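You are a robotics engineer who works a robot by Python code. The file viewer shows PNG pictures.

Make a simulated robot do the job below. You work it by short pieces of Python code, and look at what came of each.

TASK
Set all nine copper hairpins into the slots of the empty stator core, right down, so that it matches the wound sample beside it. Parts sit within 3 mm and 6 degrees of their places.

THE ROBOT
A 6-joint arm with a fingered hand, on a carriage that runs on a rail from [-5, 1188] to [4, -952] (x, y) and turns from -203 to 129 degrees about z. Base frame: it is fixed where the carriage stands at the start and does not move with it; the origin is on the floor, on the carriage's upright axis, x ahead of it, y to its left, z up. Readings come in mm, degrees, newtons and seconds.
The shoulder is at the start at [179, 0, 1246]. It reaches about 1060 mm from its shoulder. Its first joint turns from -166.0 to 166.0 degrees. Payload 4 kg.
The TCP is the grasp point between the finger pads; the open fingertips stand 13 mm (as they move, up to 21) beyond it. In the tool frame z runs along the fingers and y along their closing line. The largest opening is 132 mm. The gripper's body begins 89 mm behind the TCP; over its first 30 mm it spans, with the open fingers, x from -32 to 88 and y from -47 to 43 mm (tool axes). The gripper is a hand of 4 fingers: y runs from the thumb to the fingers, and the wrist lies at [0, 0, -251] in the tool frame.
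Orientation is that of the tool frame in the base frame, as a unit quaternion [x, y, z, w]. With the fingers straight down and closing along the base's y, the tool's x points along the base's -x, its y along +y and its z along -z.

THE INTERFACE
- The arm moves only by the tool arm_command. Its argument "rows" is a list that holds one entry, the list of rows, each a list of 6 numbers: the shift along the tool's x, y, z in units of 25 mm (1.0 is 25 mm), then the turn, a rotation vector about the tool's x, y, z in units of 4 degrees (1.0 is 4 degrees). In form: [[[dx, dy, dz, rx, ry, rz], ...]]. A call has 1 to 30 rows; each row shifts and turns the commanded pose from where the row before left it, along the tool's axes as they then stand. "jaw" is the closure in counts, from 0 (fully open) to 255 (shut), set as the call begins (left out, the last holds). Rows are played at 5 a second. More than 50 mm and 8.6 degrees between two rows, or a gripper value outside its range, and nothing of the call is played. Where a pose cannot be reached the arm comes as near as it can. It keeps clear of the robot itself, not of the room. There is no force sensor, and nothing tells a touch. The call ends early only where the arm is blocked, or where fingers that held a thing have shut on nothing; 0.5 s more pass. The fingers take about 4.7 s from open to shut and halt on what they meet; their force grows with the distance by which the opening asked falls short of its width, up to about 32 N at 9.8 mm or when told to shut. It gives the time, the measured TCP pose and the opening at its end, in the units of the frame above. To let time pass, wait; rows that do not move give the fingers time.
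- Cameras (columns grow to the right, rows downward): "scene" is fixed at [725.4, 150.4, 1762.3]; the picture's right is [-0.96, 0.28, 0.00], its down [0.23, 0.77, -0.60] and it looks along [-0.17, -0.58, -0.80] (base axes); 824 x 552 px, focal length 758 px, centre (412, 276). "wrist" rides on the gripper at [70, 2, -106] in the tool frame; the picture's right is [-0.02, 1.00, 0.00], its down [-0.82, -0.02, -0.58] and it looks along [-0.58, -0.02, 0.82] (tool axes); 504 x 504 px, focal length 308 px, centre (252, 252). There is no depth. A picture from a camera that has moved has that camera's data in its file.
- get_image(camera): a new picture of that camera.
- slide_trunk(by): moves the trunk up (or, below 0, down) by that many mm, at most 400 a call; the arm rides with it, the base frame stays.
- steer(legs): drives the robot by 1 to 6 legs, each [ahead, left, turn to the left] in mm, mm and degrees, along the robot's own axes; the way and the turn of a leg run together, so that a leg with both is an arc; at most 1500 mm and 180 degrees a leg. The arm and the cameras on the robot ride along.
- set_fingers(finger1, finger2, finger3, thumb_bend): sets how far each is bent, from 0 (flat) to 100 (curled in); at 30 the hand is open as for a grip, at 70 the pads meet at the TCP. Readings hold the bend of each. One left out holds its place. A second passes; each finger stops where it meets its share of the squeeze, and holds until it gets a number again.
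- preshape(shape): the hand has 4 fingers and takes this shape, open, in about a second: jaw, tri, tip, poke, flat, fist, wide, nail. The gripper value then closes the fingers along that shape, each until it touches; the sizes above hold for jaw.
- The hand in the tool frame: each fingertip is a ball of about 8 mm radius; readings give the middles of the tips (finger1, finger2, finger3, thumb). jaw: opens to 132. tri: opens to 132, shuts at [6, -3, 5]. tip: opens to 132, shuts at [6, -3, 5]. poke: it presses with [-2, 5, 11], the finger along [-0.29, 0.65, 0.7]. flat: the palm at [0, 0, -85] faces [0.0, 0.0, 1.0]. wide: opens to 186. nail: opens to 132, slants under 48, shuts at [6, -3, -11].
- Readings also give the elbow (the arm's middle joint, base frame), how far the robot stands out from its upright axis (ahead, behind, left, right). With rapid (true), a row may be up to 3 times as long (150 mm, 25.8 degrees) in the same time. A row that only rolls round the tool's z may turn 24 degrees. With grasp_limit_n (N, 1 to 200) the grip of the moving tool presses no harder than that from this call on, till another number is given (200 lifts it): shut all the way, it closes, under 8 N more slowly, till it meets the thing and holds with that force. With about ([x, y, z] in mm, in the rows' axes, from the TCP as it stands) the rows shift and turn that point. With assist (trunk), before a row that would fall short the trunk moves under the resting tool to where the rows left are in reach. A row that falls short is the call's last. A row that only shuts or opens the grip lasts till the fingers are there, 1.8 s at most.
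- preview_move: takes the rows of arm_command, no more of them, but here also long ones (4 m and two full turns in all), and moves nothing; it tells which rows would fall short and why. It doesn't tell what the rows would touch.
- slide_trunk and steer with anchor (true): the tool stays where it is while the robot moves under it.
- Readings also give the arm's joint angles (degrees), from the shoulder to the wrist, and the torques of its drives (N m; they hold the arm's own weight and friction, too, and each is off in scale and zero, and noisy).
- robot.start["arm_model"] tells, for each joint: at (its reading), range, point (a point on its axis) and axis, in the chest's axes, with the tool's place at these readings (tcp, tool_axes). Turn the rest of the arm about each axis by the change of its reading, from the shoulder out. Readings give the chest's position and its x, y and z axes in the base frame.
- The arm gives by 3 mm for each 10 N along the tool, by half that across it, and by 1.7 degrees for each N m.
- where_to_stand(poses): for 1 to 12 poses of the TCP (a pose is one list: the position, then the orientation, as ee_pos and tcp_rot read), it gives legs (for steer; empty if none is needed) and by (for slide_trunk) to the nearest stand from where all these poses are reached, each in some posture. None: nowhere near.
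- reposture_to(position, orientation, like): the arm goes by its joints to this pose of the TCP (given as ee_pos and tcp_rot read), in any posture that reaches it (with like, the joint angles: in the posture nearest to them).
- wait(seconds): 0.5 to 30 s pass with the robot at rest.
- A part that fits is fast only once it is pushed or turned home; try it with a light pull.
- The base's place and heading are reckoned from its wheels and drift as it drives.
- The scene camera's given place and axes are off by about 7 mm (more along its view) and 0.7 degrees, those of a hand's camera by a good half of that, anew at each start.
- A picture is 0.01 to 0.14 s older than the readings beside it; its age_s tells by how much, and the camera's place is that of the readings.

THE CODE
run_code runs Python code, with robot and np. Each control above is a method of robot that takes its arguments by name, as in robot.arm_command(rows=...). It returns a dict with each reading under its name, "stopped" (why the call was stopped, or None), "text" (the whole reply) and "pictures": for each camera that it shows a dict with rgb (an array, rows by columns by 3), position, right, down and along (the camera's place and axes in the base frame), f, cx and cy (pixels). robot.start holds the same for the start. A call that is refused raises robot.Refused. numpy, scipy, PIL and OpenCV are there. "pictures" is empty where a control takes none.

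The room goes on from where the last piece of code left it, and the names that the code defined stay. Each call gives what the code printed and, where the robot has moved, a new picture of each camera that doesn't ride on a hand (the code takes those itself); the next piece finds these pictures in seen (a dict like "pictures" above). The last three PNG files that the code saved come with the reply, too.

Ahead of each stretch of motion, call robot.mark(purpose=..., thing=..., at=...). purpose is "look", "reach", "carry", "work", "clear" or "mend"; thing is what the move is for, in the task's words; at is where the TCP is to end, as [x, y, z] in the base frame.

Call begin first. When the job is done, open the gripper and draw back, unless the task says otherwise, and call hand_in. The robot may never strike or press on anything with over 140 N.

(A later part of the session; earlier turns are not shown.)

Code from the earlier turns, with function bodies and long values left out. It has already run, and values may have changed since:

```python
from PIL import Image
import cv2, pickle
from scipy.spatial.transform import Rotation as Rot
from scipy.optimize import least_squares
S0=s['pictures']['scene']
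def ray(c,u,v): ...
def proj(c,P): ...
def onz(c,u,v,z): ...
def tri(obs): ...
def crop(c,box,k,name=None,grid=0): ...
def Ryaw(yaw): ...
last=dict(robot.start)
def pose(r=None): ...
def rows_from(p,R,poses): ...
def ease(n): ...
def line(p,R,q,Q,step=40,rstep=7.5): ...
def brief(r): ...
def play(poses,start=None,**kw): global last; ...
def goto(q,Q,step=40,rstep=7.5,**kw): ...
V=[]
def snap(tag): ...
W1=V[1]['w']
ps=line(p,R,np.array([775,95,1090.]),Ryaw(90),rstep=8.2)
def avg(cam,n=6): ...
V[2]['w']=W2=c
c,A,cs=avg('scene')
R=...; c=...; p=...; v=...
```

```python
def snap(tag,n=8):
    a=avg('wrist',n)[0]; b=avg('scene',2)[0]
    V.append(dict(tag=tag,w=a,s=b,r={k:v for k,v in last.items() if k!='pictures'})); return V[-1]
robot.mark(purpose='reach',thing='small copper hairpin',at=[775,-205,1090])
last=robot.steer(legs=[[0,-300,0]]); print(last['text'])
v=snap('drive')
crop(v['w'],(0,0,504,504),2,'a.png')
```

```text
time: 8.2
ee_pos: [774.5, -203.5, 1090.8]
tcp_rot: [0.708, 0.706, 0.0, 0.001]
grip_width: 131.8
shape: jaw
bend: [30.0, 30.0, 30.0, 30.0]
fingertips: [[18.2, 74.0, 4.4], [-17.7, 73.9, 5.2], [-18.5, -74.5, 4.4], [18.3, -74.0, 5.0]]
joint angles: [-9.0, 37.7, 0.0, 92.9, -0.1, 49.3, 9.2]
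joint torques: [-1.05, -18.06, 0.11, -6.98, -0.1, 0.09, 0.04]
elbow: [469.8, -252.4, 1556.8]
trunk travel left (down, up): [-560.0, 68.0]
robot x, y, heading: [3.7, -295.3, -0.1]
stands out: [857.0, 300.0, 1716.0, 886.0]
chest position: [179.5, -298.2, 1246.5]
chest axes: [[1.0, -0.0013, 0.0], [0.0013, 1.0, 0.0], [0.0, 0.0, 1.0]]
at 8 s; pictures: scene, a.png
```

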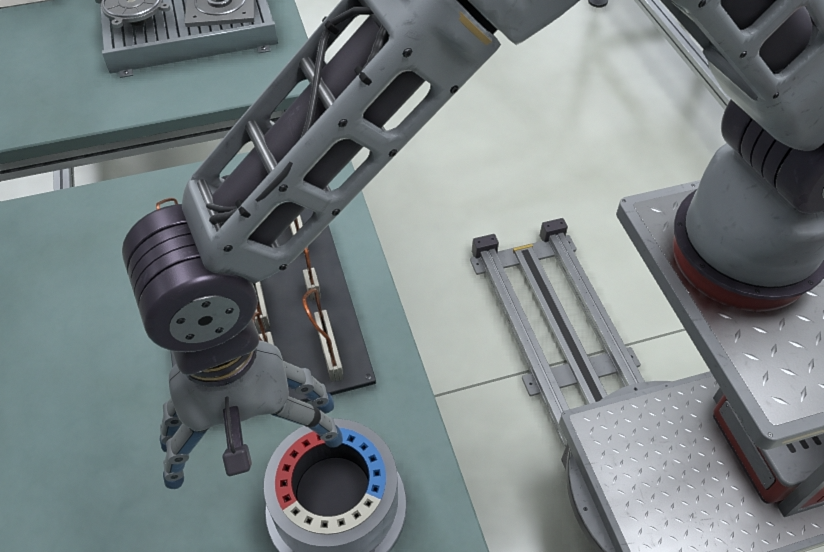

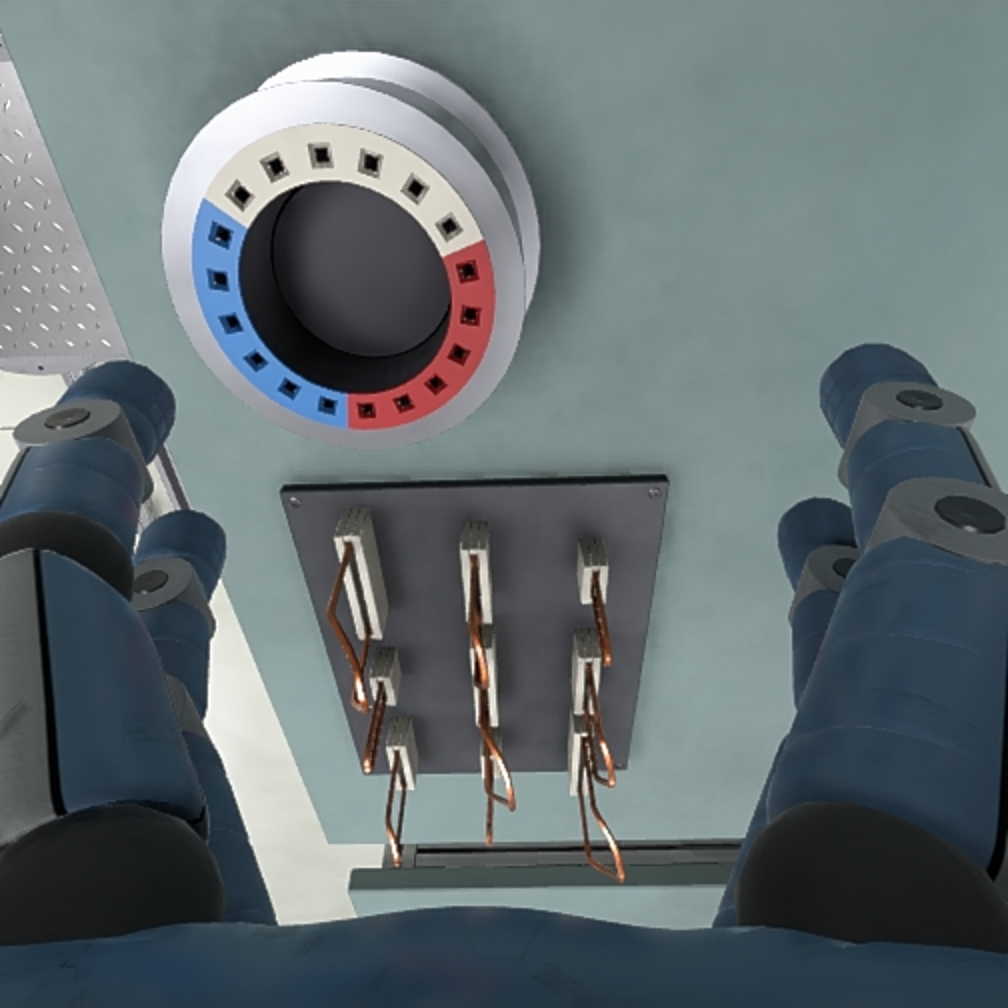

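```python
from scipy.ndimage import map_coordinates, gaussian_filter1d, gaussian_filter
for v in V:
    for k in 'ws':
        if 'F' not in v[k]: v[k]=dict(v[k]); v[k]['F']=v[k]['rgb'].astype(np.float32)
# parameters: name -> (value, prior mean, prior sigma)
PAR={};PRI={}
def addp(n,val,sig):
    PAR[n]=np.array(val,float); PRI[n]=(np.array(val,float),np.ones(len(val))*np.array(sig,float))
addp('wm',[0]*6,[4,4,5,.4,.4,.4]); addp('sm',[0]*6,[7,7,12,.7,.7,.7])
addp('wi',[0,0],[.01,.05]); addp('si',[0,0],[.01,.05])
addp('drift',[0,0,0],[3,4,.2])
for i in range(len(V)): addp('n%d'%i,[0]*6,[.3,.3,.3,.05,.05,.05])
addp('core',[715,-208,928,-95],50); addp('rad',[66,45,78,1.5],[10,10,10,2]); addp('samp',[795,68,-96],50)
addp('plate',[762,-528,843,0,265,345],50)
def cam(i,k,P=None):
    P=P or PAR; c=V[i][k]
    M=np.stack([c['right'],c['down'],c['along']],1); u,_,vt=np.linalg.svd(M); M=u@vt; o=np.array(c['position'],float)
    m=P[k+'m']+(P['n%d'%i] if k=='w' and 'n%d'%i in P else 0)
    o=o+M@m[:3]; M=M@Rot.from_rotvec(np.radians(m[3:])).as_matrix()
    if k=='w' and i<3:
        d=P['drift']; Z=Rot.from_euler('z',d[2],degrees=True).as_matrix(); o=Z@(o-[0,-300,0])+[d[0],d[1]-300,0]; M=Z@M
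    return dict(o=o,M=M,f=c['f']*(1+P[k+'i'][0]),k1=P[k+'i'][1],c=np.array([c['cx'],c['cy']]),F=c['F'])
def pj(C,X):
    Y=(np.atleast_2d(X)-C['o'])@C['M']; x=Y[:,:2]/Y[:,2:]
    return C['c']+C['f']*x*(1+C['k1']*(x**2).sum(1,keepdims=True))
def ry(C,u,v):
    xd=(np.array([u,v])-C['c'])/C['f']; x=xd.copy()
    for _ in range(8): x=xd/(1+C['k1']*(x@x))
    d=C['M']@np.r_[x,1]; return C['o'],d/np.linalg.norm(d)
def tri2(obs):
    A=np.zeros((3,3));b=np.zeros(3)
    for c,u,v in obs:
        o,d=ry(c,u,v);M=np.eye(3)-np.outer(d,d);A+=M;b+=M@o
    P=np.linalg.solve(A,b)
    return P,np.array([pj(c,P)[0]-[u,v] for c,u,v in obs]).round(1).tolist()
def atz(C,u,v,z):
    o,d=ry(C,u,v); return o+d*(z-o[2])/d[2]
def ringpt(P,which,r,a,dz=0):
    c=P['core'] if which=='core' else np.r_[P['samp'][:2],P['core'][2],P['samp'][2]]
    a=np.radians(np.asarray(a,float)+c[3]); r=np.asarray(r,float); a,r=np.broadcast_arrays(np.atleast_1d(a),np.atleast_1d(r))
    return np.stack([c[0]+r*np.cos(a),c[1]+r*np.sin(a),c[2]+dz+0*a],1)
def platept(P,a,b):
    c=P['plate']; a,b=np.broadcast_arrays(np.atleast_1d(a)*c[4]/2,np.atleast_1d(b)*c[5]/2); t=np.radians(c[3])
    return np.stack([c[0]+a*np.cos(t)-b*np.sin(t),c[1]+a*np.sin(t)+b*np.cos(t),c[2]+0*a],1)
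RB=lambda w,a:(lambda P:ringpt(P,w,P['rad'][0],a))
PC=lambda a,b:(lambda P:platept(P,a,b))
pts=[(0,'s',RB('core',0),(240+530/6,400+163/6)),(0,'s',RB('core',120),(240+256/6,400+662/6)),(0,'s',RB('core',240),(240+846/6,400+597/6)),
(0,'s',PC(-1,-1),(130+767/4,160+169/4)),(0,'s',PC(-1,1),(130+984/4,160+881/4)),(0,'s',PC(1,1),(130+202/4,160+1083/4)),(0,'s',PC(1,-1),(130+108/4,160+311/4)),
(0,'w',PC(-1,-1),(110+49/6,310+97/6)),(0,'w',PC(-1,1),(110+1090/6,310+76/6)),(0,'w',PC(1,1),(110+1062/6,310+513/6)),(0,'w',RB('core',0),(310+284/9,310+668/9)),
(1,'w',RB('core',0),(135+110/8,185+695/8)),(1,'w',RB('core',120),(135+643/8,185+981/8)),(1,'w',RB('core',240),(135+699/8,185+489/8)),(1,'w',PC(1,1),(267/2,638/2)),
(2,'w',RB('core',0),(155+329/6,320+411/6)),(2,'w',RB('core',120),(155+591/6,320+204/6)),(2,'w',RB('core',240),(155+106/6,320+160/6)),(2,'w',PC(1,1),(155+960/6,320+317/6)),(2,'w',PC(1,-1),(155+893/6,320+787/6)),
(2,'w',RB('samp',0),(180+470/6,65+978/6)),(2,'w',RB('samp',120),(180+960/6,65+448/6)),(2,'w',RB('samp',240),(180+172/6,65+329/6)),
(3,'w',RB('core',0),(348/2,428/2)),(3,'w',RB('core',120),(484/2,240/2)),(3,'w',RB('core',240),(204/2,198/2)),(3,'w',PC(1,1),(669/2,482/2)),(3,'w',PC(-1,1),(280/2,491/2)),(3,'w',PC(1,-1),(629/2,770/2))]
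EDG=[]  # (view, cam, fn(P)->X, uv, normal, sigma)
def solve(names,usepts=True,verbose=True):
    sz=[len(PAR[n]) for n in names]; off=np.r_[0,np.cumsum(sz)]
    def unpack(x):
        P=dict(PAR)
        for n,a,b in zip(names,off,off[1:]): P[n]=x[a:b]
        return P
    def res(x):
        P=unpack(x); cs={}; r=[]
        def C(i,k):
            if (i,k) not in cs: cs[i,k]=cam(i,k,P)
            return cs[i,k]
        if usepts:
            for i,k,fn,uv in pts: r.append((pj(C(i,k),fn(P))[0]-uv)/0.4)
        for i,k,fn,uv,nn,sg,_ in EDG:
            e=((pj(C(i,k),fn(P))-uv)*nn).sum(1)
            e=np.sign(e)*0.3*np.sqrt(np.log1p((e/0.3)**2))
            r.append(e/sg)
        for n in names: r.append((P[n]-PRI[n][0])/PRI[n][1])
        return np.concatenate(r)
    o=least_squares(res,np.concatenate([PAR[n] for n in names]),x_scale='jac',diff_step=None)
    PAR.update(unpack(o.x)); sd=np.sqrt(np.diag(np.linalg.inv(o.jac.T@o.jac)))
    if verbose:
        print('cost',o.cost*2,len(o.fun))
        for n,a,b in zip(names,off,off[1:]): print(n,np.round(PAR[n],3).tolist(),'+-',np.round(sd[a:b],3).tolist())
    return o
o=solve(list(PAR))
print((o.fun[:2*len(pts)]*0.4).reshape(-1,2).T)
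```

```text
cost 39.297924096712734 118
wm [3.008, -2.929, -4.019, -0.375, -0.12, 0.036] +- [1.237, 2.76, 3.734, 0.133, 0.119, 0.137]
sm [2.157, -3.605, 14.296, 0.365, -0.01, -0.077] +- [2.962, 3.936, 7.443, 0.196, 0.17, 0.182]
wi [0.01, -0.002] +- [0.004, 0.007]
si [0.008, 0.016] +- [0.007, 0.026]
drift [-0.205, -2.92, 0.065] +- [1.003, 1.912, 0.1]
n0 [-0.011, 0.057, -0.083, -0.031, -0.007, 0.013] +- [0.298, 0.294, 0.296, 0.044, 0.048, 0.048]
n1 [0.01, -0.056, 0.063, 0.012, 0.029, -0.011] +- [0.297, 0.295, 0.298, 0.048, 0.048, 0.049]
n2 [0.009, 0.071, -0.074, -0.018, 0.003, 0.003] +- [0.298, 0.294, 0.291, 0.045, 0.048, 0.048]
n3 [0.009, -0.088, 0.08, 0.031, -0.027, -0.005] +- [0.298, 0.294, 0.291, 0.046, 0.049, 0.049]
core [711.428, -210.424, 937.893, -99.787] +- [1.046, 1.227, 4.42, 0.197]
rad [61.94, 45.0, 78.0, 1.5] +- [0.26, 10.0, 10.0, 2.0]
samp [790.165, 69.483, -99.827] +- [1.802, 2.296, 0.257]
plate [752.11, -528.651, 857.344, 0.215, 257.402, 335.818] +- [0.876, 1.076, 4.532, 0.174, 0.911, 1.085]
[[-0.21 -0.05  0.12  0.02  0.06  0.19 -0.13 -0.14 -0.27 -0.44  0.7  -0.3   0.14 -0.33  0.77 -0.38 -0.01  0.28  0.11  0.01 -0.27  0.3  -0.07 -0.01  0.03  0.18
   0.04  0.07 -0.63]
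 [ 0.09  0.04 -0.14  0.23 -0.03  0.01 -0.2  -0.23  0.24  0.24 -0.   -0.61 -0.46  0.57  0.41  0.09 -0.13  0.03  0.1   0.04  0.11 -0.15  0.12  0.3  -0.28 -0.01
  -0.42  0.52 -0.35]]
at 8 s; pictures: none, as the robot has not moved
```

```python
def samp(F,uv):
    return np.stack([map_coordinates(F[...,c],[uv[...,1]-.5,uv[...,0]-.5],order=3,mode='nearest') for c in range(F.shape[2])],-1)
openmask=np.zeros((504,504),np.uint8)
cv2.fillPoly(openmask,[np.array([(0,400),(100,345),(190,380),(175,495),(240,520),(230,700),(290,895),(710,895),(770,500),(815,480),(810,350),(900,325),(1008,420),(1008,1008),(0,1008)])//2],1)
for v in V: v['wmask']=openmask
def meas_edge(i,k,mk,ts,rng=2.0,ming=6):
    C=cam(i,k); uv=pj(C,mk(PAR,ts)); t=pj(C,mk(PAR,ts+1e-3))-uv; t/=np.linalg.norm(t,axis=1,keepdims=True); n=np.stack([-t[:,1],t[:,0]],1)
    H,W=C['F'].shape[:2]
    ok=(uv[:,0]>5)&(uv[:,0]<W-5)&(uv[:,1]>5)&(uv[:,1]<H-5)&(((mk(PAR,ts)-C['o'])@C['M'][:,2])>20)
    m=V[i].get(k+'mask')
    if m is not None: ok&=m[np.clip(uv[:,1].astype(int),0,H-1),np.clip(uv[:,0].astype(int),0,W-1)]==0
    if ok.sum()<3: return None
    uv,n,ts=uv[ok],n[ok],ts[ok]
    ss=np.arange(-rng-1,rng+1.01,.125)
    pr=samp(C['F'],uv[:,None]+ss[None,:,None]*n[:,None]); lum=pr@[.3,.59,.11]
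    g=np.abs(gaussian_filter1d(lum,3,axis=1,order=1))*8
    g[:,np.abs(ss)>rng]=0; j=g.argmax(1); a=np.arange(len(j)); j=np.clip(j,1,len(ss)-2)
    d=ss[j]+.125*.5*(g[a,j-1]-g[a,j+1])/(g[a,j-1]-2*g[a,j]+g[a,j+1]-1e-9)
    ok=(g[a,j]>ming)&(np.abs(d)<rng-.2)
    if ok.sum()<3: return None
    ts=ts[ok]
    return (i,k,lambda P,ts=ts:mk(P,ts),(uv+d[:,None]*n)[ok],n[ok])
def rect(C,c,z,half=85,k=6):
    g=np.arange(-half*k,half*k)/k+.5/k; X,Y=np.meshgrid(c[0]+g,c[1]-g)
    uv=pj(C,np.stack([X.ravel(),Y.ravel(),np.full(X.size,z)],1)).reshape(*X.shape,2).astype(np.float32)
    return np.clip(cv2.remap(C['F'],uv[...,0]-.5,uv[...,1]-.5,cv2.INTER_CUBIC),0,255).astype(np.uint8)
im=rect(cam(3,'w'),PAR['core'],PAR['core'][2]); Image.fromarray(im).save('a.png')
im=rect(cam(0,'s'),PAR['core'],PAR['core'][2]); Image.fromarray(im).save('b.png')
crop(V[3]['w'],(135,230,345,450),5,'c.png')
```

```text
at 8 s; pictures: a.png, b.png, c.png
```

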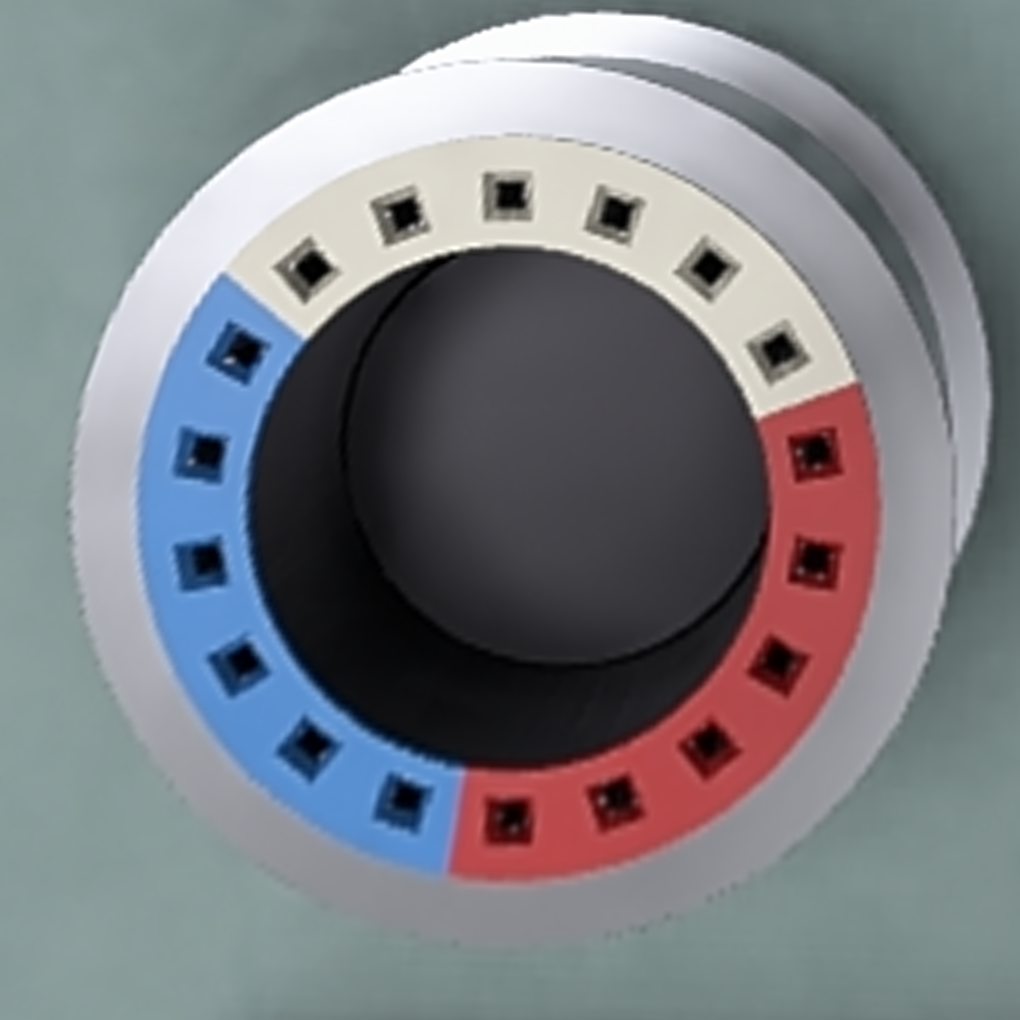

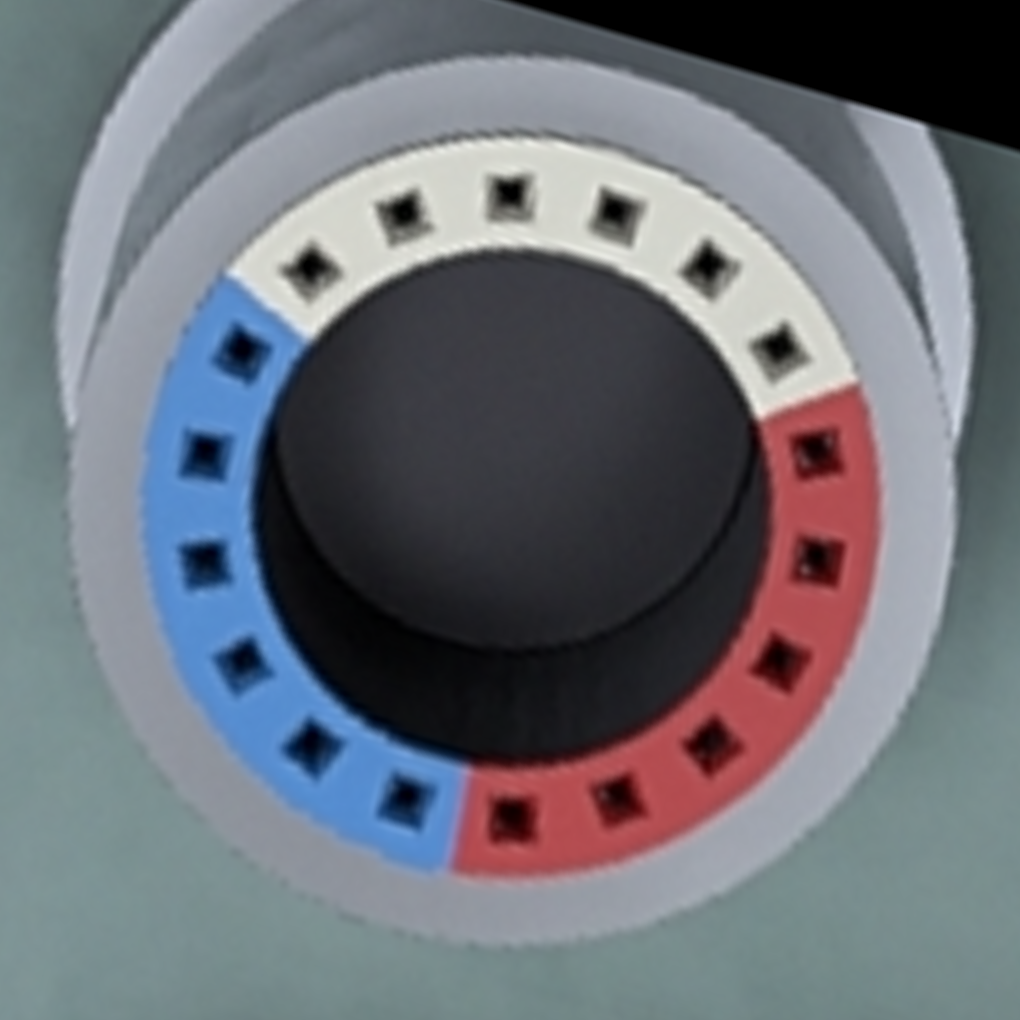

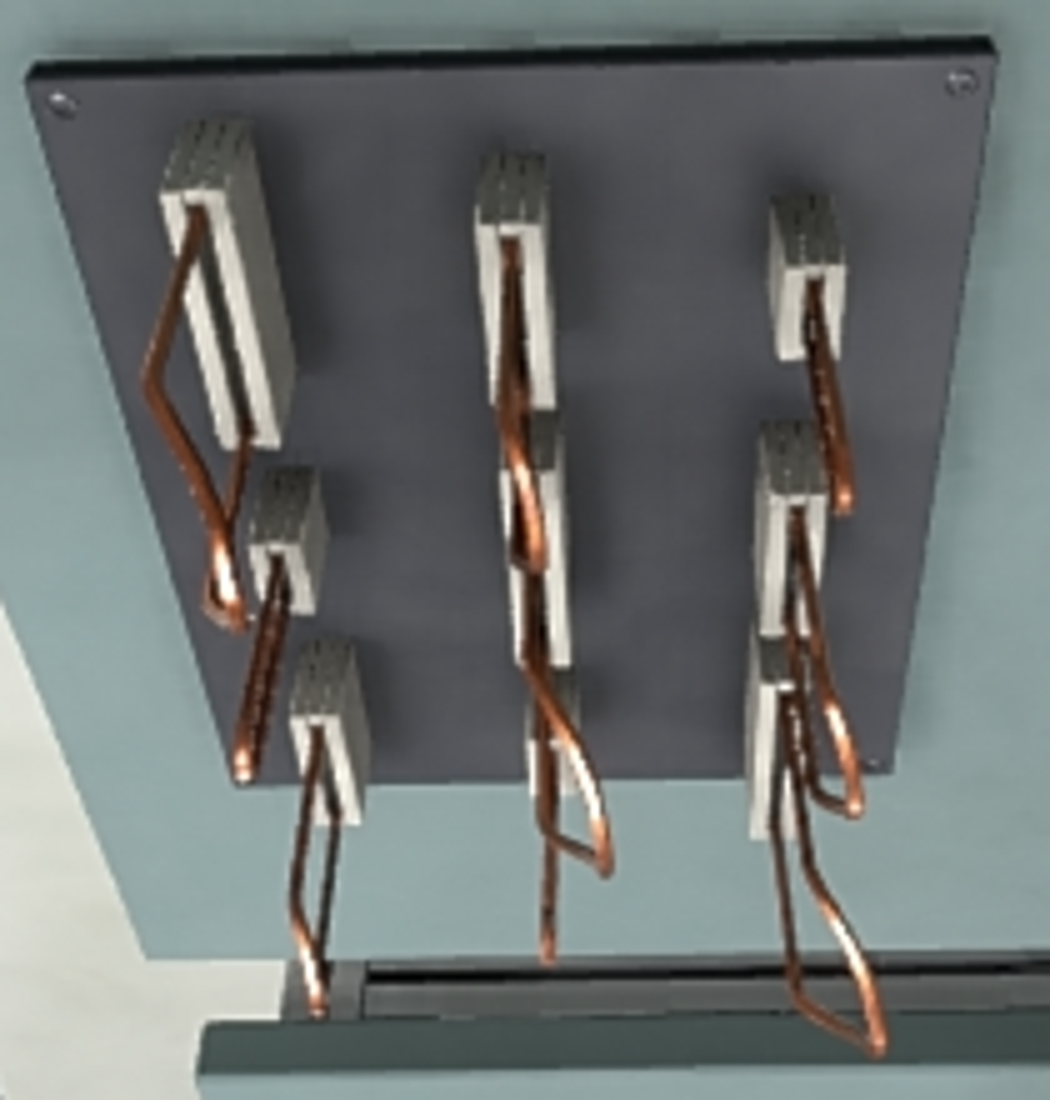

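```python
addp('rad',[62,43.6,73.8,2,52,8.2],[5,5,5,2,3,1])
T=[atz(cam(0,'s'),342,134.5,851),atz(cam(0,'s'),489,551,851),atz(cam(0,'s'),0,201.5,851)]
print(T, tri2([(cam(0,'s'),342,134.5),(cam(3,'w'),135+145/5,230+958/5)]))
def circ(which,j,dz=False): return lambda P,t: ringpt(P,which,P['rad'][j],t,-P['rad'][3] if dz else 0)
def radial(which,a): return lambda P,t: ringpt(P,which,t,a)
def slotedge(which):
    def f(P,t):
        k=np.floor(t).astype(int); u=(t-k-.5); sl=k//4; sd=k%4; h=P['rad'][5]
        c=ringpt(P,which,P['rad'][4],10+20*sl); e=ringpt(P,which,P['rad'][4]+1,10+20*sl)-c; g=np.stack([-e[:,1],e[:,0],0*u],1)
        a=np.where(sd==0,.5,np.where(sd==1,-.5,u)); b=np.where(sd==2,.5,np.where(sd==3,-.5,u))
        return c+h*(a[:,None]*e+b[:,None]*g)
    return f
def edges_for(i,k,whichs=('core',),plate=True):
    E=[]
    def add(name,mk,ts,sg,**kw):
        e=meas_edge(i,k,mk,np.asarray(ts,float),**kw)
        if e is not None: E.append(e+(sg,name))
    C=cam(i,k)
    for wh in whichs:
        c=ringpt(PAR,wh,0,0)[0]; d=C['o']-c; near=np.degrees(np.arctan2(d[1],d[0]))-PAR['core'][3]
        A=np.arange(0,360,3.)
        add(wh+'in',circ(wh,1),A,.5,rng=1.5,ming=12)
        if wh=='core':
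            add(wh+'grey',circ(wh,2,True),A,.8,rng=1.5,ming=10)
            if np.linalg.norm(d)/C['f']<1.25: add('slots',slotedge(wh),(np.arange(72)[:,None]+[.35,.65]).ravel(),.6,rng=1.2)
        for a in (0,120,240): add(wh+'rad',radial(wh,a),np.arange(47,59,2),.3,rng=1.5)
    if plate:
        t=np.linspace(-.95,.95,40)
        for sgn in (-1,1):
            for nm,mk,nrm in (('px',lambda P,t,s=sgn:platept(P,s,t),np.array([sgn,0,0])),('py',lambda P,t,s=sgn:platept(P,t,s),np.array([0,sgn,0]))):
                d=C['o']-mk(PAR,np.array([0.]))[0]; f=d@nrm/np.linalg.norm(d)
                if f<0 or f>.4: add(nm+str(sgn),mk,t,.6,rng=1.2)
    return E
VW={(0,'s'):dict(),(0,'w'):dict(),(1,'w'):dict(whichs=('core','samp')),(2,'w'):dict(whichs=('core','samp')),(3,'w'):dict()}
def remeas():
    EDG[:]=[e for (i,k),kw in VW.items() for e in edges_for(i,k,**kw)]
def report():
    for i,k,fn,uv,nn,sg,nm in EDG:
        e=((pj(cam(i,k),fn(PAR))-uv)*nn).sum(1); print(i,k,nm,len(e),'%.2f %.2f'%(np.median(e),1.48*np.median(np.abs(e-np.median(e)))),end=' | ')
    print()
for it in range(3):
    remeas(); o=solve(list(PAR),verbose=it==2)
report()
```

```text
[array([ 555.99, -849.27,  851.  ]), array([ 553.24, -109.22,  851.  ]), array([1115.05, -847.96,  851.  ])] (array([ 555.38, -852.7 ,  847.84]), [[0.0, 0.0], [0.0, 0.0]])
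cost 265.0852936183592 2181
wm [2.625, -2.232, -2.382, -0.347, -0.147, -0.074] +- [0.817, 2.527, 3.431, 0.054, 0.07, 0.091]
sm [2.465, -5.265, 12.746, 0.373, 0.026, -0.108] +- [1.7, 2.724, 5.617, 0.083, 0.095, 0.115]
wi [0.003, -0.0] +- [0.002, 0.002]
si [0.009, -0.0] +- [0.004, 0.011]
drift [-0.264, -2.38, 0.011] +- [0.783, 1.269, 0.066]
n0 [-0.027, 0.014, -0.07, -0.013, -0.004, 0.039] +- [0.297, 0.29, 0.289, 0.037, 0.046, 0.042]
n1 [0.028, -0.124, 0.218, 0.058, 0.041, -0.054] +- [0.296, 0.287, 0.276, 0.042, 0.044, 0.038]
n2 [0.003, 0.098, -0.115, -0.064, -0.02, 0.019] +- [0.298, 0.282, 0.263, 0.036, 0.043, 0.041]
n3 [0.011, -0.001, -0.041, 0.014, -0.02, -0.006] +- [0.298, 0.283, 0.267, 0.038, 0.045, 0.047]
core [710.769, -210.705, 939.348, -99.66] +- [0.761, 0.934, 4.202, 0.124]
rad [61.774, 43.545, 74.539, 3.376, 51.85, 7.77] +- [0.192, 0.115, 0.201, 0.131, 0.149, 0.095]
samp [789.67, 69.057, -99.707] +- [1.234, 1.573, 0.141]
plate [751.365, -529.415, 859.062, 0.207, 258.534, 337.393] +- [0.658, 0.686, 4.227, 0.122, 0.617, 0.742]
0 s corein 120 0.02 0.15 | 0 s coregrey 106 0.08 0.15 | 0 s slots 139 -0.00 0.23 | 0 s corerad 6 0.29 0.11 | 0 s corerad 6 -0.02 0.06 | 0 s corerad 6 0.05 0.19 | 0 s px-1 40 0.07 0.13 | 0 s py-1 36 -0.04 0.15 | 0 s px1 40 -0.18 0.24 | 0 s py1 40 -0.03 0.15 | 0 w corein 43 0.05 0.09 | 0 w coregrey 47 -0.15 0.39 | 0 w corerad 4 0.79 0.11 | 0 w px-1 40 0.04 0.24 | 0 w py-1 37 -0.08 0.11 | 0 w px1 20 -0.01 0.42 | 0 w py1 40 0.12 0.16 | 1 w corein 120 0.05 0.17 | 1 w coregrey 107 -0.14 0.18 | 1 w corerad 6 0.23 0.19 | 1 w corerad 6 -0.14 0.09 | 1 w corerad 6 0.05 0.07 | 1 w sampin 33 0.02 0.13 | 1 w samprad 3 0.13 0.05 | 1 w px1 3 -0.20 0.00 | 1 w py1 29 -0.01 0.14 | 2 w corein 120 0.10 0.12 | 2 w coregrey 117 -0.13 0.17 | 2 w corerad 6 0.26 0.13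 | 2 w corerad 6 -0.01 0.04 | 2 w corerad 6 0.01 0.08 | 2 w sampin 99 -0.07 0.17 | 2 w samprad 6 0.06 0.14 | 2 w samprad 6 0.01 0.11 | 2 w samprad 6 0.00 0.04 | 2 w px-1 36 0.02 0.16 | 2 w px1 38 0.00 0.20 | 2 w py1 20 0.10 0.16 | 3 w corein 120 -0.01 0.13 | 3 w coregrey 90 0.15 0.29 | 3 w slots 135 -0.10 0.32 | 3 w corerad 6 0.30 0.03 | 3 w corerad 6 -0.12 0.13 | 3 w corerad 6 -0.00 0.06 | 3 w px-1 40 -0.00 0.11 | 3 w py-1 29 -0.18 0.20 | 3 w px1 40 0.05 0.21 | 3 w py1 40 0.00 0.15 |
at 8 s; pictures: none, as the robot has not moved
```

```python
addp('wi',[0,0],[.0005,.0005]); addp('si',[0,0],[.001,.001])
for it in range(2):
    remeas(); o=solve(list(PAR),verbose=it==1)
from PIL import ImageDraw
def overlay(C,box,k,name,curves=(),circles=(),dots=()):
    im=crop(np.clip(C['F'],0,255).astype(np.uint8),box,k); d=ImageDraw.Draw(im)
    T=lambda X:(pj(C,X)-box[:2])*k
    for X in curves: d.line([tuple(p) for p in T(X)],fill=(0,255,0),width=1)
    for X,r in circles:
        a=X-C['o']; a/=np.linalg.norm(a); e=np.cross(a,[1,.1,0]); e/=np.linalg.norm(e); g=np.cross(a,e); t=np.linspace(0,2*np.pi,40)[:,None]
        d.line([tuple(p) for p in T(X+r*(e*np.cos(t)+g*np.sin(t)))],fill=(255,255,0),width=1)
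    for X in dots:
        for p in T(X): d.ellipse([p[0]-1.5,p[1]-1.5,p[0]+1.5,p[1]+1.5],fill=(0,255,255))
    if name: im.save(name)
    return im
def tips(i):
    p,R=pose(V[i]['r']); return p+np.array(V[i]['r']['fingertips'])@R.T
overlay(cam(3,'w'),(0,150,504,330),3,'a.png',circles=[(x,8) for x in tips(3)],dots=[tips(3)])
overlay(cam(3,'s'),(145,360,355,500),6,'b.png',circles=[(x,8) for x in tips(3)],dots=[tips(3)])
overlay(cam(0,'s'),(605,30,765,195),6,'c.png',circles=[(x,8) for x in tips(0)],dots=[tips(0)])
```

```text
cost 268.5183391698685 2179
wm [2.161, -1.245, -2.158, -0.31, -0.114, -0.115] +- [0.782, 2.477, 3.408, 0.044, 0.068, 0.088]
sm [1.742, -5.9, 19.253, 0.407, 0.075, -0.15] +- [1.624, 2.678, 3.967, 0.077, 0.09, 0.11]
wi [0.0, 0.0] +- [0.0, 0.0]
si [0.0, -0.0] +- [0.001, 0.001]
drift [-0.443, -2.788, 0.014] +- [0.771, 1.253, 0.066]
n0 [-0.047, -0.009, -0.085, -0.015, -0.014, 0.034] +- [0.297, 0.289, 0.287, 0.036, 0.046, 0.042]
n1 [0.052, -0.174, 0.346, 0.07, 0.056, -0.048] +- [0.296, 0.286, 0.267, 0.041, 0.043, 0.038]
n2 [-0.004, 0.132, -0.153, -0.058, -0.026, 0.015] +- [0.298, 0.28, 0.26, 0.035, 0.043, 0.041]
n3 [0.012, 0.045, -0.116, -0.002, -0.018, -0.003] +- [0.298, 0.28, 0.261, 0.036, 0.045, 0.047]
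core [710.442, -211.086, 940.604, -99.621] +- [0.743, 0.913, 4.148, 0.121]
rad [61.71, 43.5, 74.468, 3.364, 51.8, 7.765] +- [0.187, 0.112, 0.194, 0.132, 0.144, 0.095]
samp [789.037, 68.536, -99.647] +- [1.196, 1.54, 0.138]
plate [751.289, -529.892, 860.313, 0.263, 258.76, 337.875] +- [0.649, 0.634, 4.176, 0.118, 0.579, 0.699]
at 8 s; pictures: a.png, b.png, c.png
```

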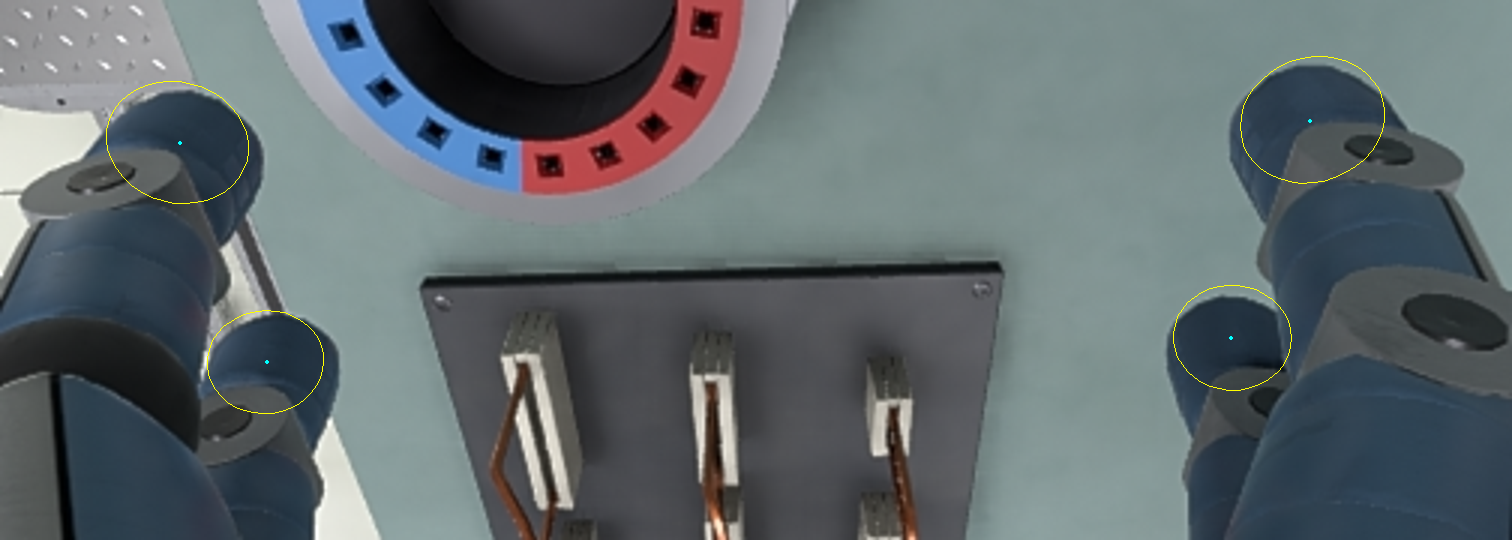

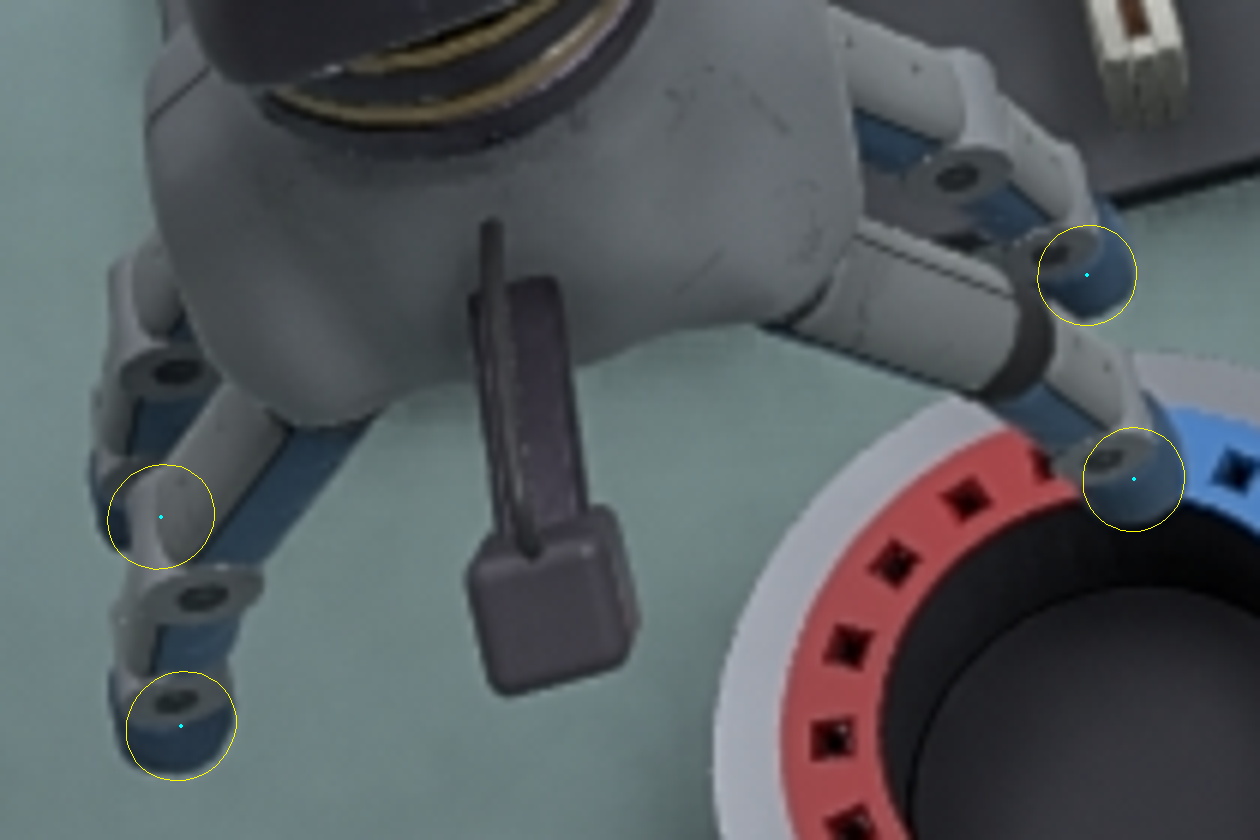

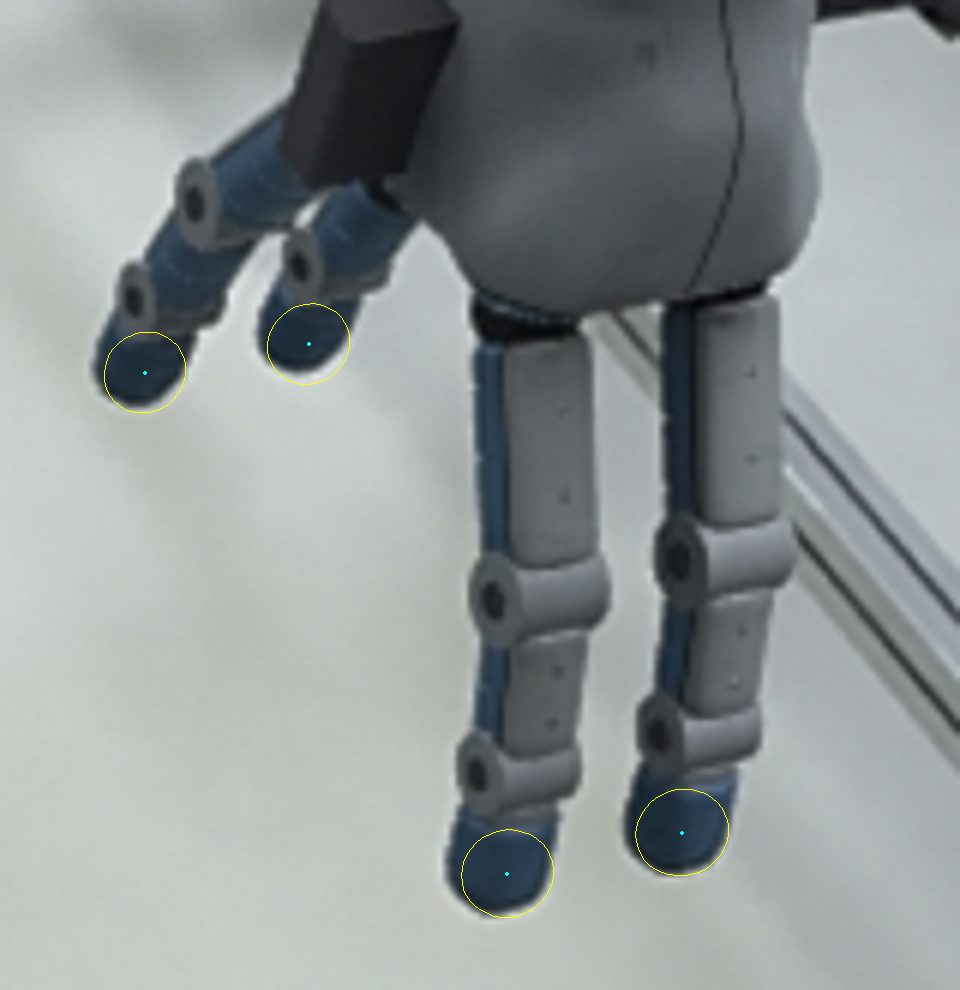

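```python
addp('si',[0,0],[.005,.001]); addp('wi',[0,0],[.002,.0005])
addp('cap',[9.5,-15,74],[1.5,10,.5])
def CAP(i,sx,sy):
    def f(P):
        p,R=pose(V[i]['r']); return (p+R@np.array([sx*18+P['cap'][0],sy*P['cap'][2],P['cap'][1]]))[None]
    return f
for i in range(4):
    if i in(0,3): pts+= [(i,'w',CAP(i,1,-1),(101/3,150+177/3)),(i,'w',CAP(i,1,1),(1379/3,150+150/3))] if False else []
# mean nominal mount of the wrist camera
def nomM(c):
    M=np.stack([c['right'],c['down'],c['along']],1); u,_,vt=np.linalg.svd(M); return u@vt
def mount():
    ts=[];Ms=[]
    for v in V:
        p,R=pose(v['r']); ts.append(R.T@(v['w']['position']-p)); Ms.append(R.T@nomM(v['w']))
    return np.mean(ts,0),Rot.from_matrix(Ms).mean().as_matrix(),np.std(ts,0)
MT,MM,sd=mount(); print(MT,sd)
def toolpose(i):
    R=nomM(V[i]['w'])@MM.T; return np.array(V[i]['w']['position'])-R@MT,R
def CAP(i,sx,sy):
    def f(P):
        p,R=toolpose(i); return (p+R@np.array([sx*18+P['cap'][0],sy*P['cap'][2],P['cap'][1]]))[None]
    return f
pts+=[(3,'w',CAP(3,1,-1),(101/3,150+177/3)),(3,'w',CAP(3,1,1),(1379/3,150+150/3)),(3,'w',CAP(3,-1,-1),(226/3,150+423/3)),
(3,'s',CAP(3,1,1),(145+177/6,360+702/6)),(3,'s',CAP(3,1,-1),(145+1104/6,360+461/6)),(3,'s',CAP(3,-1,-1),(145+1056/6,360+254/6))]
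o=solve(list(PAR)); print((o.fun[:2*len(pts)]*0.4).reshape(-1,2)[-6:])
A0={'L1':(908,575),'S2':(543,450),'M3':(172,516),'M1':(908,645),'L2':(570,714),'S3':(242,596),'S1':(910,707),'M2':(600,767),'L3':(285,831)}
A3={'L1':(233,612),'S2':(243,772),'M3':(319,1005),'M1':(537,560),'L2':(606,868),'S3':(548,957),'S1':(843,503),'M2':(855,806),'L3':(878,1047)}
w0=lambda a:(cam(0,'w'),110+a[0]/6,310+a[1]/6); w3=lambda a:(cam(3,'w'),135+a[0]/5,230+a[1]/5)
APX={}
for n in A0:
    r=tri2([w0(A0[n]),w3(A3[n])]); APX[n]=r[0]; print(n,r)
print('L1 shoulder',tri2([w0((1040,435)),w3((152,385))]),'foot',tri2([w0((1027,262)),w3((197,210))]),tri2([w0((779,265)),w3((247,432))]))
print('L3 shoulder',tri2([w0((411,703)),w3((808,868))]),tri2([w0((183,712)),w3((796,995))]))
print('M3 shoulder',tri2([w0((272,440)),w3((296,905))]))
```

```text
[  69.33    2.11 -106.64] [0.91 0.27 0.67]
cost 367.89366700138333 2194
wm [2.355, -2.309, -2.342, -0.291, -0.156, -0.011] +- [0.336, 2.274, 3.147, 0.048, 0.047, 0.051]
sm [2.915, -5.778, 14.619, 0.326, 0.087, -0.0] +- [1.092, 2.447, 4.228, 0.064, 0.07, 0.067]
wi [0.001, 0.0] +- [0.001, 0.0]
si [0.004, -0.0] +- [0.003, 0.001]
drift [-0.439, -0.929, -0.038] +- [0.444, 1.076, 0.061]
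n0 [0.005, -0.105, -0.078, 0.002, -0.006, 0.015] +- [0.29, 0.283, 0.288, 0.035, 0.043, 0.04]
n1 [0.141, -0.145, 0.269, 0.055, 0.064, -0.063] +- [0.277, 0.269, 0.266, 0.039, 0.041, 0.038]
n2 [0.09, 0.238, -0.077, -0.074, -0.017, 0.009] +- [0.29, 0.274, 0.258, 0.035, 0.042, 0.041]
n3 [-0.223, -0.002, -0.123, 0.013, -0.043, 0.039] +- [0.266, 0.277, 0.262, 0.036, 0.043, 0.043]
core [710.169, -210.042, 939.202, -99.777] +- [0.206, 0.739, 3.84, 0.072]
rad [61.877, 43.614, 74.656, 3.387, 51.929, 7.786] +- [0.168, 0.095, 0.166, 0.131, 0.127, 0.094]
samp [789.704, 70.091, -99.803] +- [0.383, 1.247, 0.099]
plate [750.347, -529.245, 858.825, 0.105, 259.098, 338.008] +- [0.45, 0.597, 3.864, 0.069, 0.515, 0.638]
cap [7.982, -15.276, 70.406] +- [0.795, 3.811, 0.236]
[[ 0.97  0.93]
 [ 0.32  0.19]
 [-1.65 -1.39]
 [ 0.01 -0.11]
 [ 0.18 -0.4 ]
 [ 0.    0.49]]
L1 (array([ 690.31, -421.97,  982.61]), [[0.1, -0.1], [0.1, 0.2]])
S2 (array([ 669.99, -529.28,  955.34]), [[-0.1, 0.1], [-0.1, -0.2]])
M3 (array([ 678.97, -637.37,  968.85]), [[0.1, -0.1], [0.0, 0.1]])
M1 (array([ 757.9 , -422.42,  969.29]), [[0.0, -0.0], [0.0, 0.0]])
L2 (array([ 770.91, -529.39,  983.69]), [[-0.1, 0.3], [-0.1, -0.4]])
S3 (array([ 750.28, -636.1 ,  955.55]), [[-0.0, 0.0], [-0.0, -0.0]])
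S1 (array([ 829.95, -422.06,  954.72]), [[0.0, -0.0], [0.0, 0.0]])
M2 (array([ 838.3 , -528.26,  969.21]), [[0.1, -0.2], [0.1, 0.3]])
L3 (array([ 850.62, -635.61,  983.57]), [[0.0, -0.1], [0.0, 0.1]])
L1 shoulder (array([ 672.39, -382.16,  950.73]), [[-0.0, 0.0], [-0.0, -0.0]]) foot (array([ 670.67, -381.08,  890.94]), [[0.3, -0.3], [0.3, 0.5]]) (array([ 670.4 , -461.7 ,  891.67]), [[-0.0, 0.0], [-0.0, -0.1]])
L3 shoulder (array([ 831.48, -595.57,  950.43]), [[0.2, -0.4], [0.2, 0.5]]) (array([ 831.67, -674.8 ,  951.91]), [[0.4, -0.7], [0.3, 1.0]])
M3 shoulder (array([ 672.25, -611.8 ,  949.94]), [[-0.2, 0.3], [-0.1, -0.3]])
at 8 s; pictures: none, as the robot has not moved
```

```python
pts=pts[:-6]
addp('cap',[9.5,-15,70.5,0],[3,10,10,2])
def CAP(i,sy):
    def f(P):
        p,R=toolpose(i); return (p+R@np.array([18+P['cap'][0]+(sy<0)*P['cap'][3],sy*P['cap'][2],P['cap'][1]]))[None]
    return f
pts+=[(3,'w',CAP(3,-1),(101/3,150+177/3)),(3,'w',CAP(3,1),(1379/3,150+150/3)),(3,'s',CAP(3,1),(145+177/6,360+702/6)),(3,'s',CAP(3,-1),(145+1104/6,360+461/6))]
o=solve(list(PAR))
for n in A0:
    r=tri2([w0(A0[n]),w3(A3[n])]); APX[n]=r[0]; print(n,r)
# pin frame: origin at apex (wire centre), x outward (bulge), y along span, z up
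RS=52.0; AL={'S':10,'M':30,'L':50}
SH={'S':dict(h=5.0,a0=3.5),'M':dict(h=19.0,a0=4),'L':dict(h=33.0,a0=4)}; LEG=[90.0]
def pinpts(kind,sh=None,step=1.5):
    sh=sh or SH[kind]; al=AL[kind]
    n=int(np.radians(2*al)*RS*1.2/step); a=np.linspace(-al,al,n)
    z=-sh['h']*np.clip((np.abs(a)-sh['a0'])/(al-sh['a0']),0,1)
    cr=np.stack([RS*(np.cos(np.radians(a))-1),RS*np.sin(np.radians(a)),z],1)
    m=int(90/step); d=np.linspace(LEG[0],0,m,endpoint=False)[:,None]*[0,0,-1]
    return np.vstack([cr[0]+d,cr,cr[-1]+d[::-1]])
cur=[APX[n]+pinpts(n[0]) for n in APX]
overlay(cam(0,'w'),(110,310,300,460),6,'a.png',curves=cur)
overlay(cam(2,'s'),(140,170,360,400),5,'b.png',curves=cur)
print('sample L red', tri2([(cam(1,'w'),315+432/7,225+940/7),(cam(2,'w'),180+850/6,65+982/6)]))
print('sample M red', tri2([(cam(1,'w'),315+402/7,225+878/7),(cam(2,'w'),180+822/6,65+928/6)]))
print('sample L red shoulder', tri2([(cam(1,'w'),315+550/7,225+835/7),(cam(2,'w'),180+922/6,65+570/6)]))
def Rz(a): return Rot.from_euler('z',a,degrees=True).as_matrix()
def seated(which,g,kind,hs):
    c=ringpt(PAR,which,RS,60+120*g)[0]; th=(PAR['core'][3] if which=='core' else PAR['samp'][2])+60+120*g
    return c+[0,0,hs+SH[kind]['h']],th
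cur=[]
for g in range(3):
    for kd in 'SML':
        c,th=seated('samp',g,kd,10); X=c+pinpts(kd)@Rz(th).T; cur.append(X[X[:,2]>PAR['core'][2]])
a=overlay(cam(1,'w'),(340,275,405,370),10,None,curves=cur); b=overlay(cam(2,'w'),(190,85,348,243),6,None,curves=cur)
def side(ims,name):
    o=Image.new('RGB',(sum(i.width for i in ims),max(i.height for i in ims))); x=0
    for i in ims: o.paste(i,(x,0)); x+=i.width
    o.save(name)
side([a,b],'c.png')
```

```text
cost 267.5728936280878 2191
wm [2.256, -1.894, -2.262, -0.33, -0.125, -0.113] +- [0.348, 2.31, 3.165, 0.048, 0.05, 0.064]
sm [3.111, -5.538, 16.491, 0.384, 0.005, -0.109] +- [1.211, 2.463, 4.493, 0.068, 0.078, 0.085]
wi [0.002, 0.0] +- [0.001, 0.0]
si [0.004, -0.0] +- [0.003, 0.001]
drift [-0.528, -2.467, 0.012] +- [0.449, 1.237, 0.065]
n0 [-0.053, 0.001, -0.069, -0.017, -0.014, 0.035] +- [0.295, 0.286, 0.288, 0.035, 0.045, 0.042]
n1 [0.074, -0.156, 0.275, 0.065, 0.055, -0.049] +- [0.281, 0.272, 0.266, 0.04, 0.042, 0.038]
n2 [0.003, 0.126, -0.117, -0.06, -0.02, 0.019] +- [0.294, 0.277, 0.259, 0.035, 0.042, 0.041]
n3 [-0.012, 0.018, -0.097, 0.007, -0.023, -0.007] +- [0.278, 0.28, 0.262, 0.037, 0.044, 0.047]
core [710.389, -210.801, 939.82, -99.629] +- [0.23, 0.867, 3.855, 0.095]
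rad [61.758, 43.534, 74.52, 3.363, 51.84, 7.773] +- [0.185, 0.11, 0.191, 0.131, 0.143, 0.094]
samp [789.069, 69.004, -99.658] +- [0.468, 1.479, 0.116]
plate [751.229, -529.647, 859.532, 0.251, 258.7, 337.767] +- [0.572, 0.629, 3.883, 0.093, 0.579, 0.704]
cap [7.953, -15.892, 70.072, -0.126] +- [0.938, 3.83, 0.359, 0.28]
L1 (array([ 691.12, -422.5 ,  983.16]), [[0.1, -0.1], [0.1, 0.2]])
S2 (array([ 671.07, -529.83,  955.93]), [[-0.1, 0.2], [-0.1, -0.2]])
M3 (array([ 680.31, -637.85,  969.46]), [[0.1, -0.1], [0.0, 0.1]])
M1 (array([ 758.62, -422.77,  969.88]), [[0.0, -0.0], [0.0, 0.0]])
L2 (array([ 771.9 , -529.64,  984.28]), [[-0.1, 0.2], [-0.1, -0.4]])
S3 (array([ 751.55, -636.38,  956.18]), [[0.0, -0.0], [0.0, 0.0]])
S1 (array([ 830.55, -422.22,  955.36]), [[0.0, -0.1], [0.0, 0.1]])
M2 (array([ 839.2 , -528.33,  969.83]), [[0.1, -0.3], [0.1, 0.4]])
L3 (array([ 851.8 , -635.61,  984.19]), [[0.1, -0.2], [0.1, 0.2]])
sample L red (array([827.55,  37.44, 988.87]), [[-0.5, 0.8], [-1.1, -1.3]])
sample M red (array([826.94,  36.33, 973.77]), [[-0.3, 0.4], [-0.6, -0.7]])
sample L red shoulder (array([840.36,  78.08, 952.43]), [[-0.0, 0.0], [-0.1, -0.1]])
at 8 s; pictures: a.png, b.png, c.png
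```

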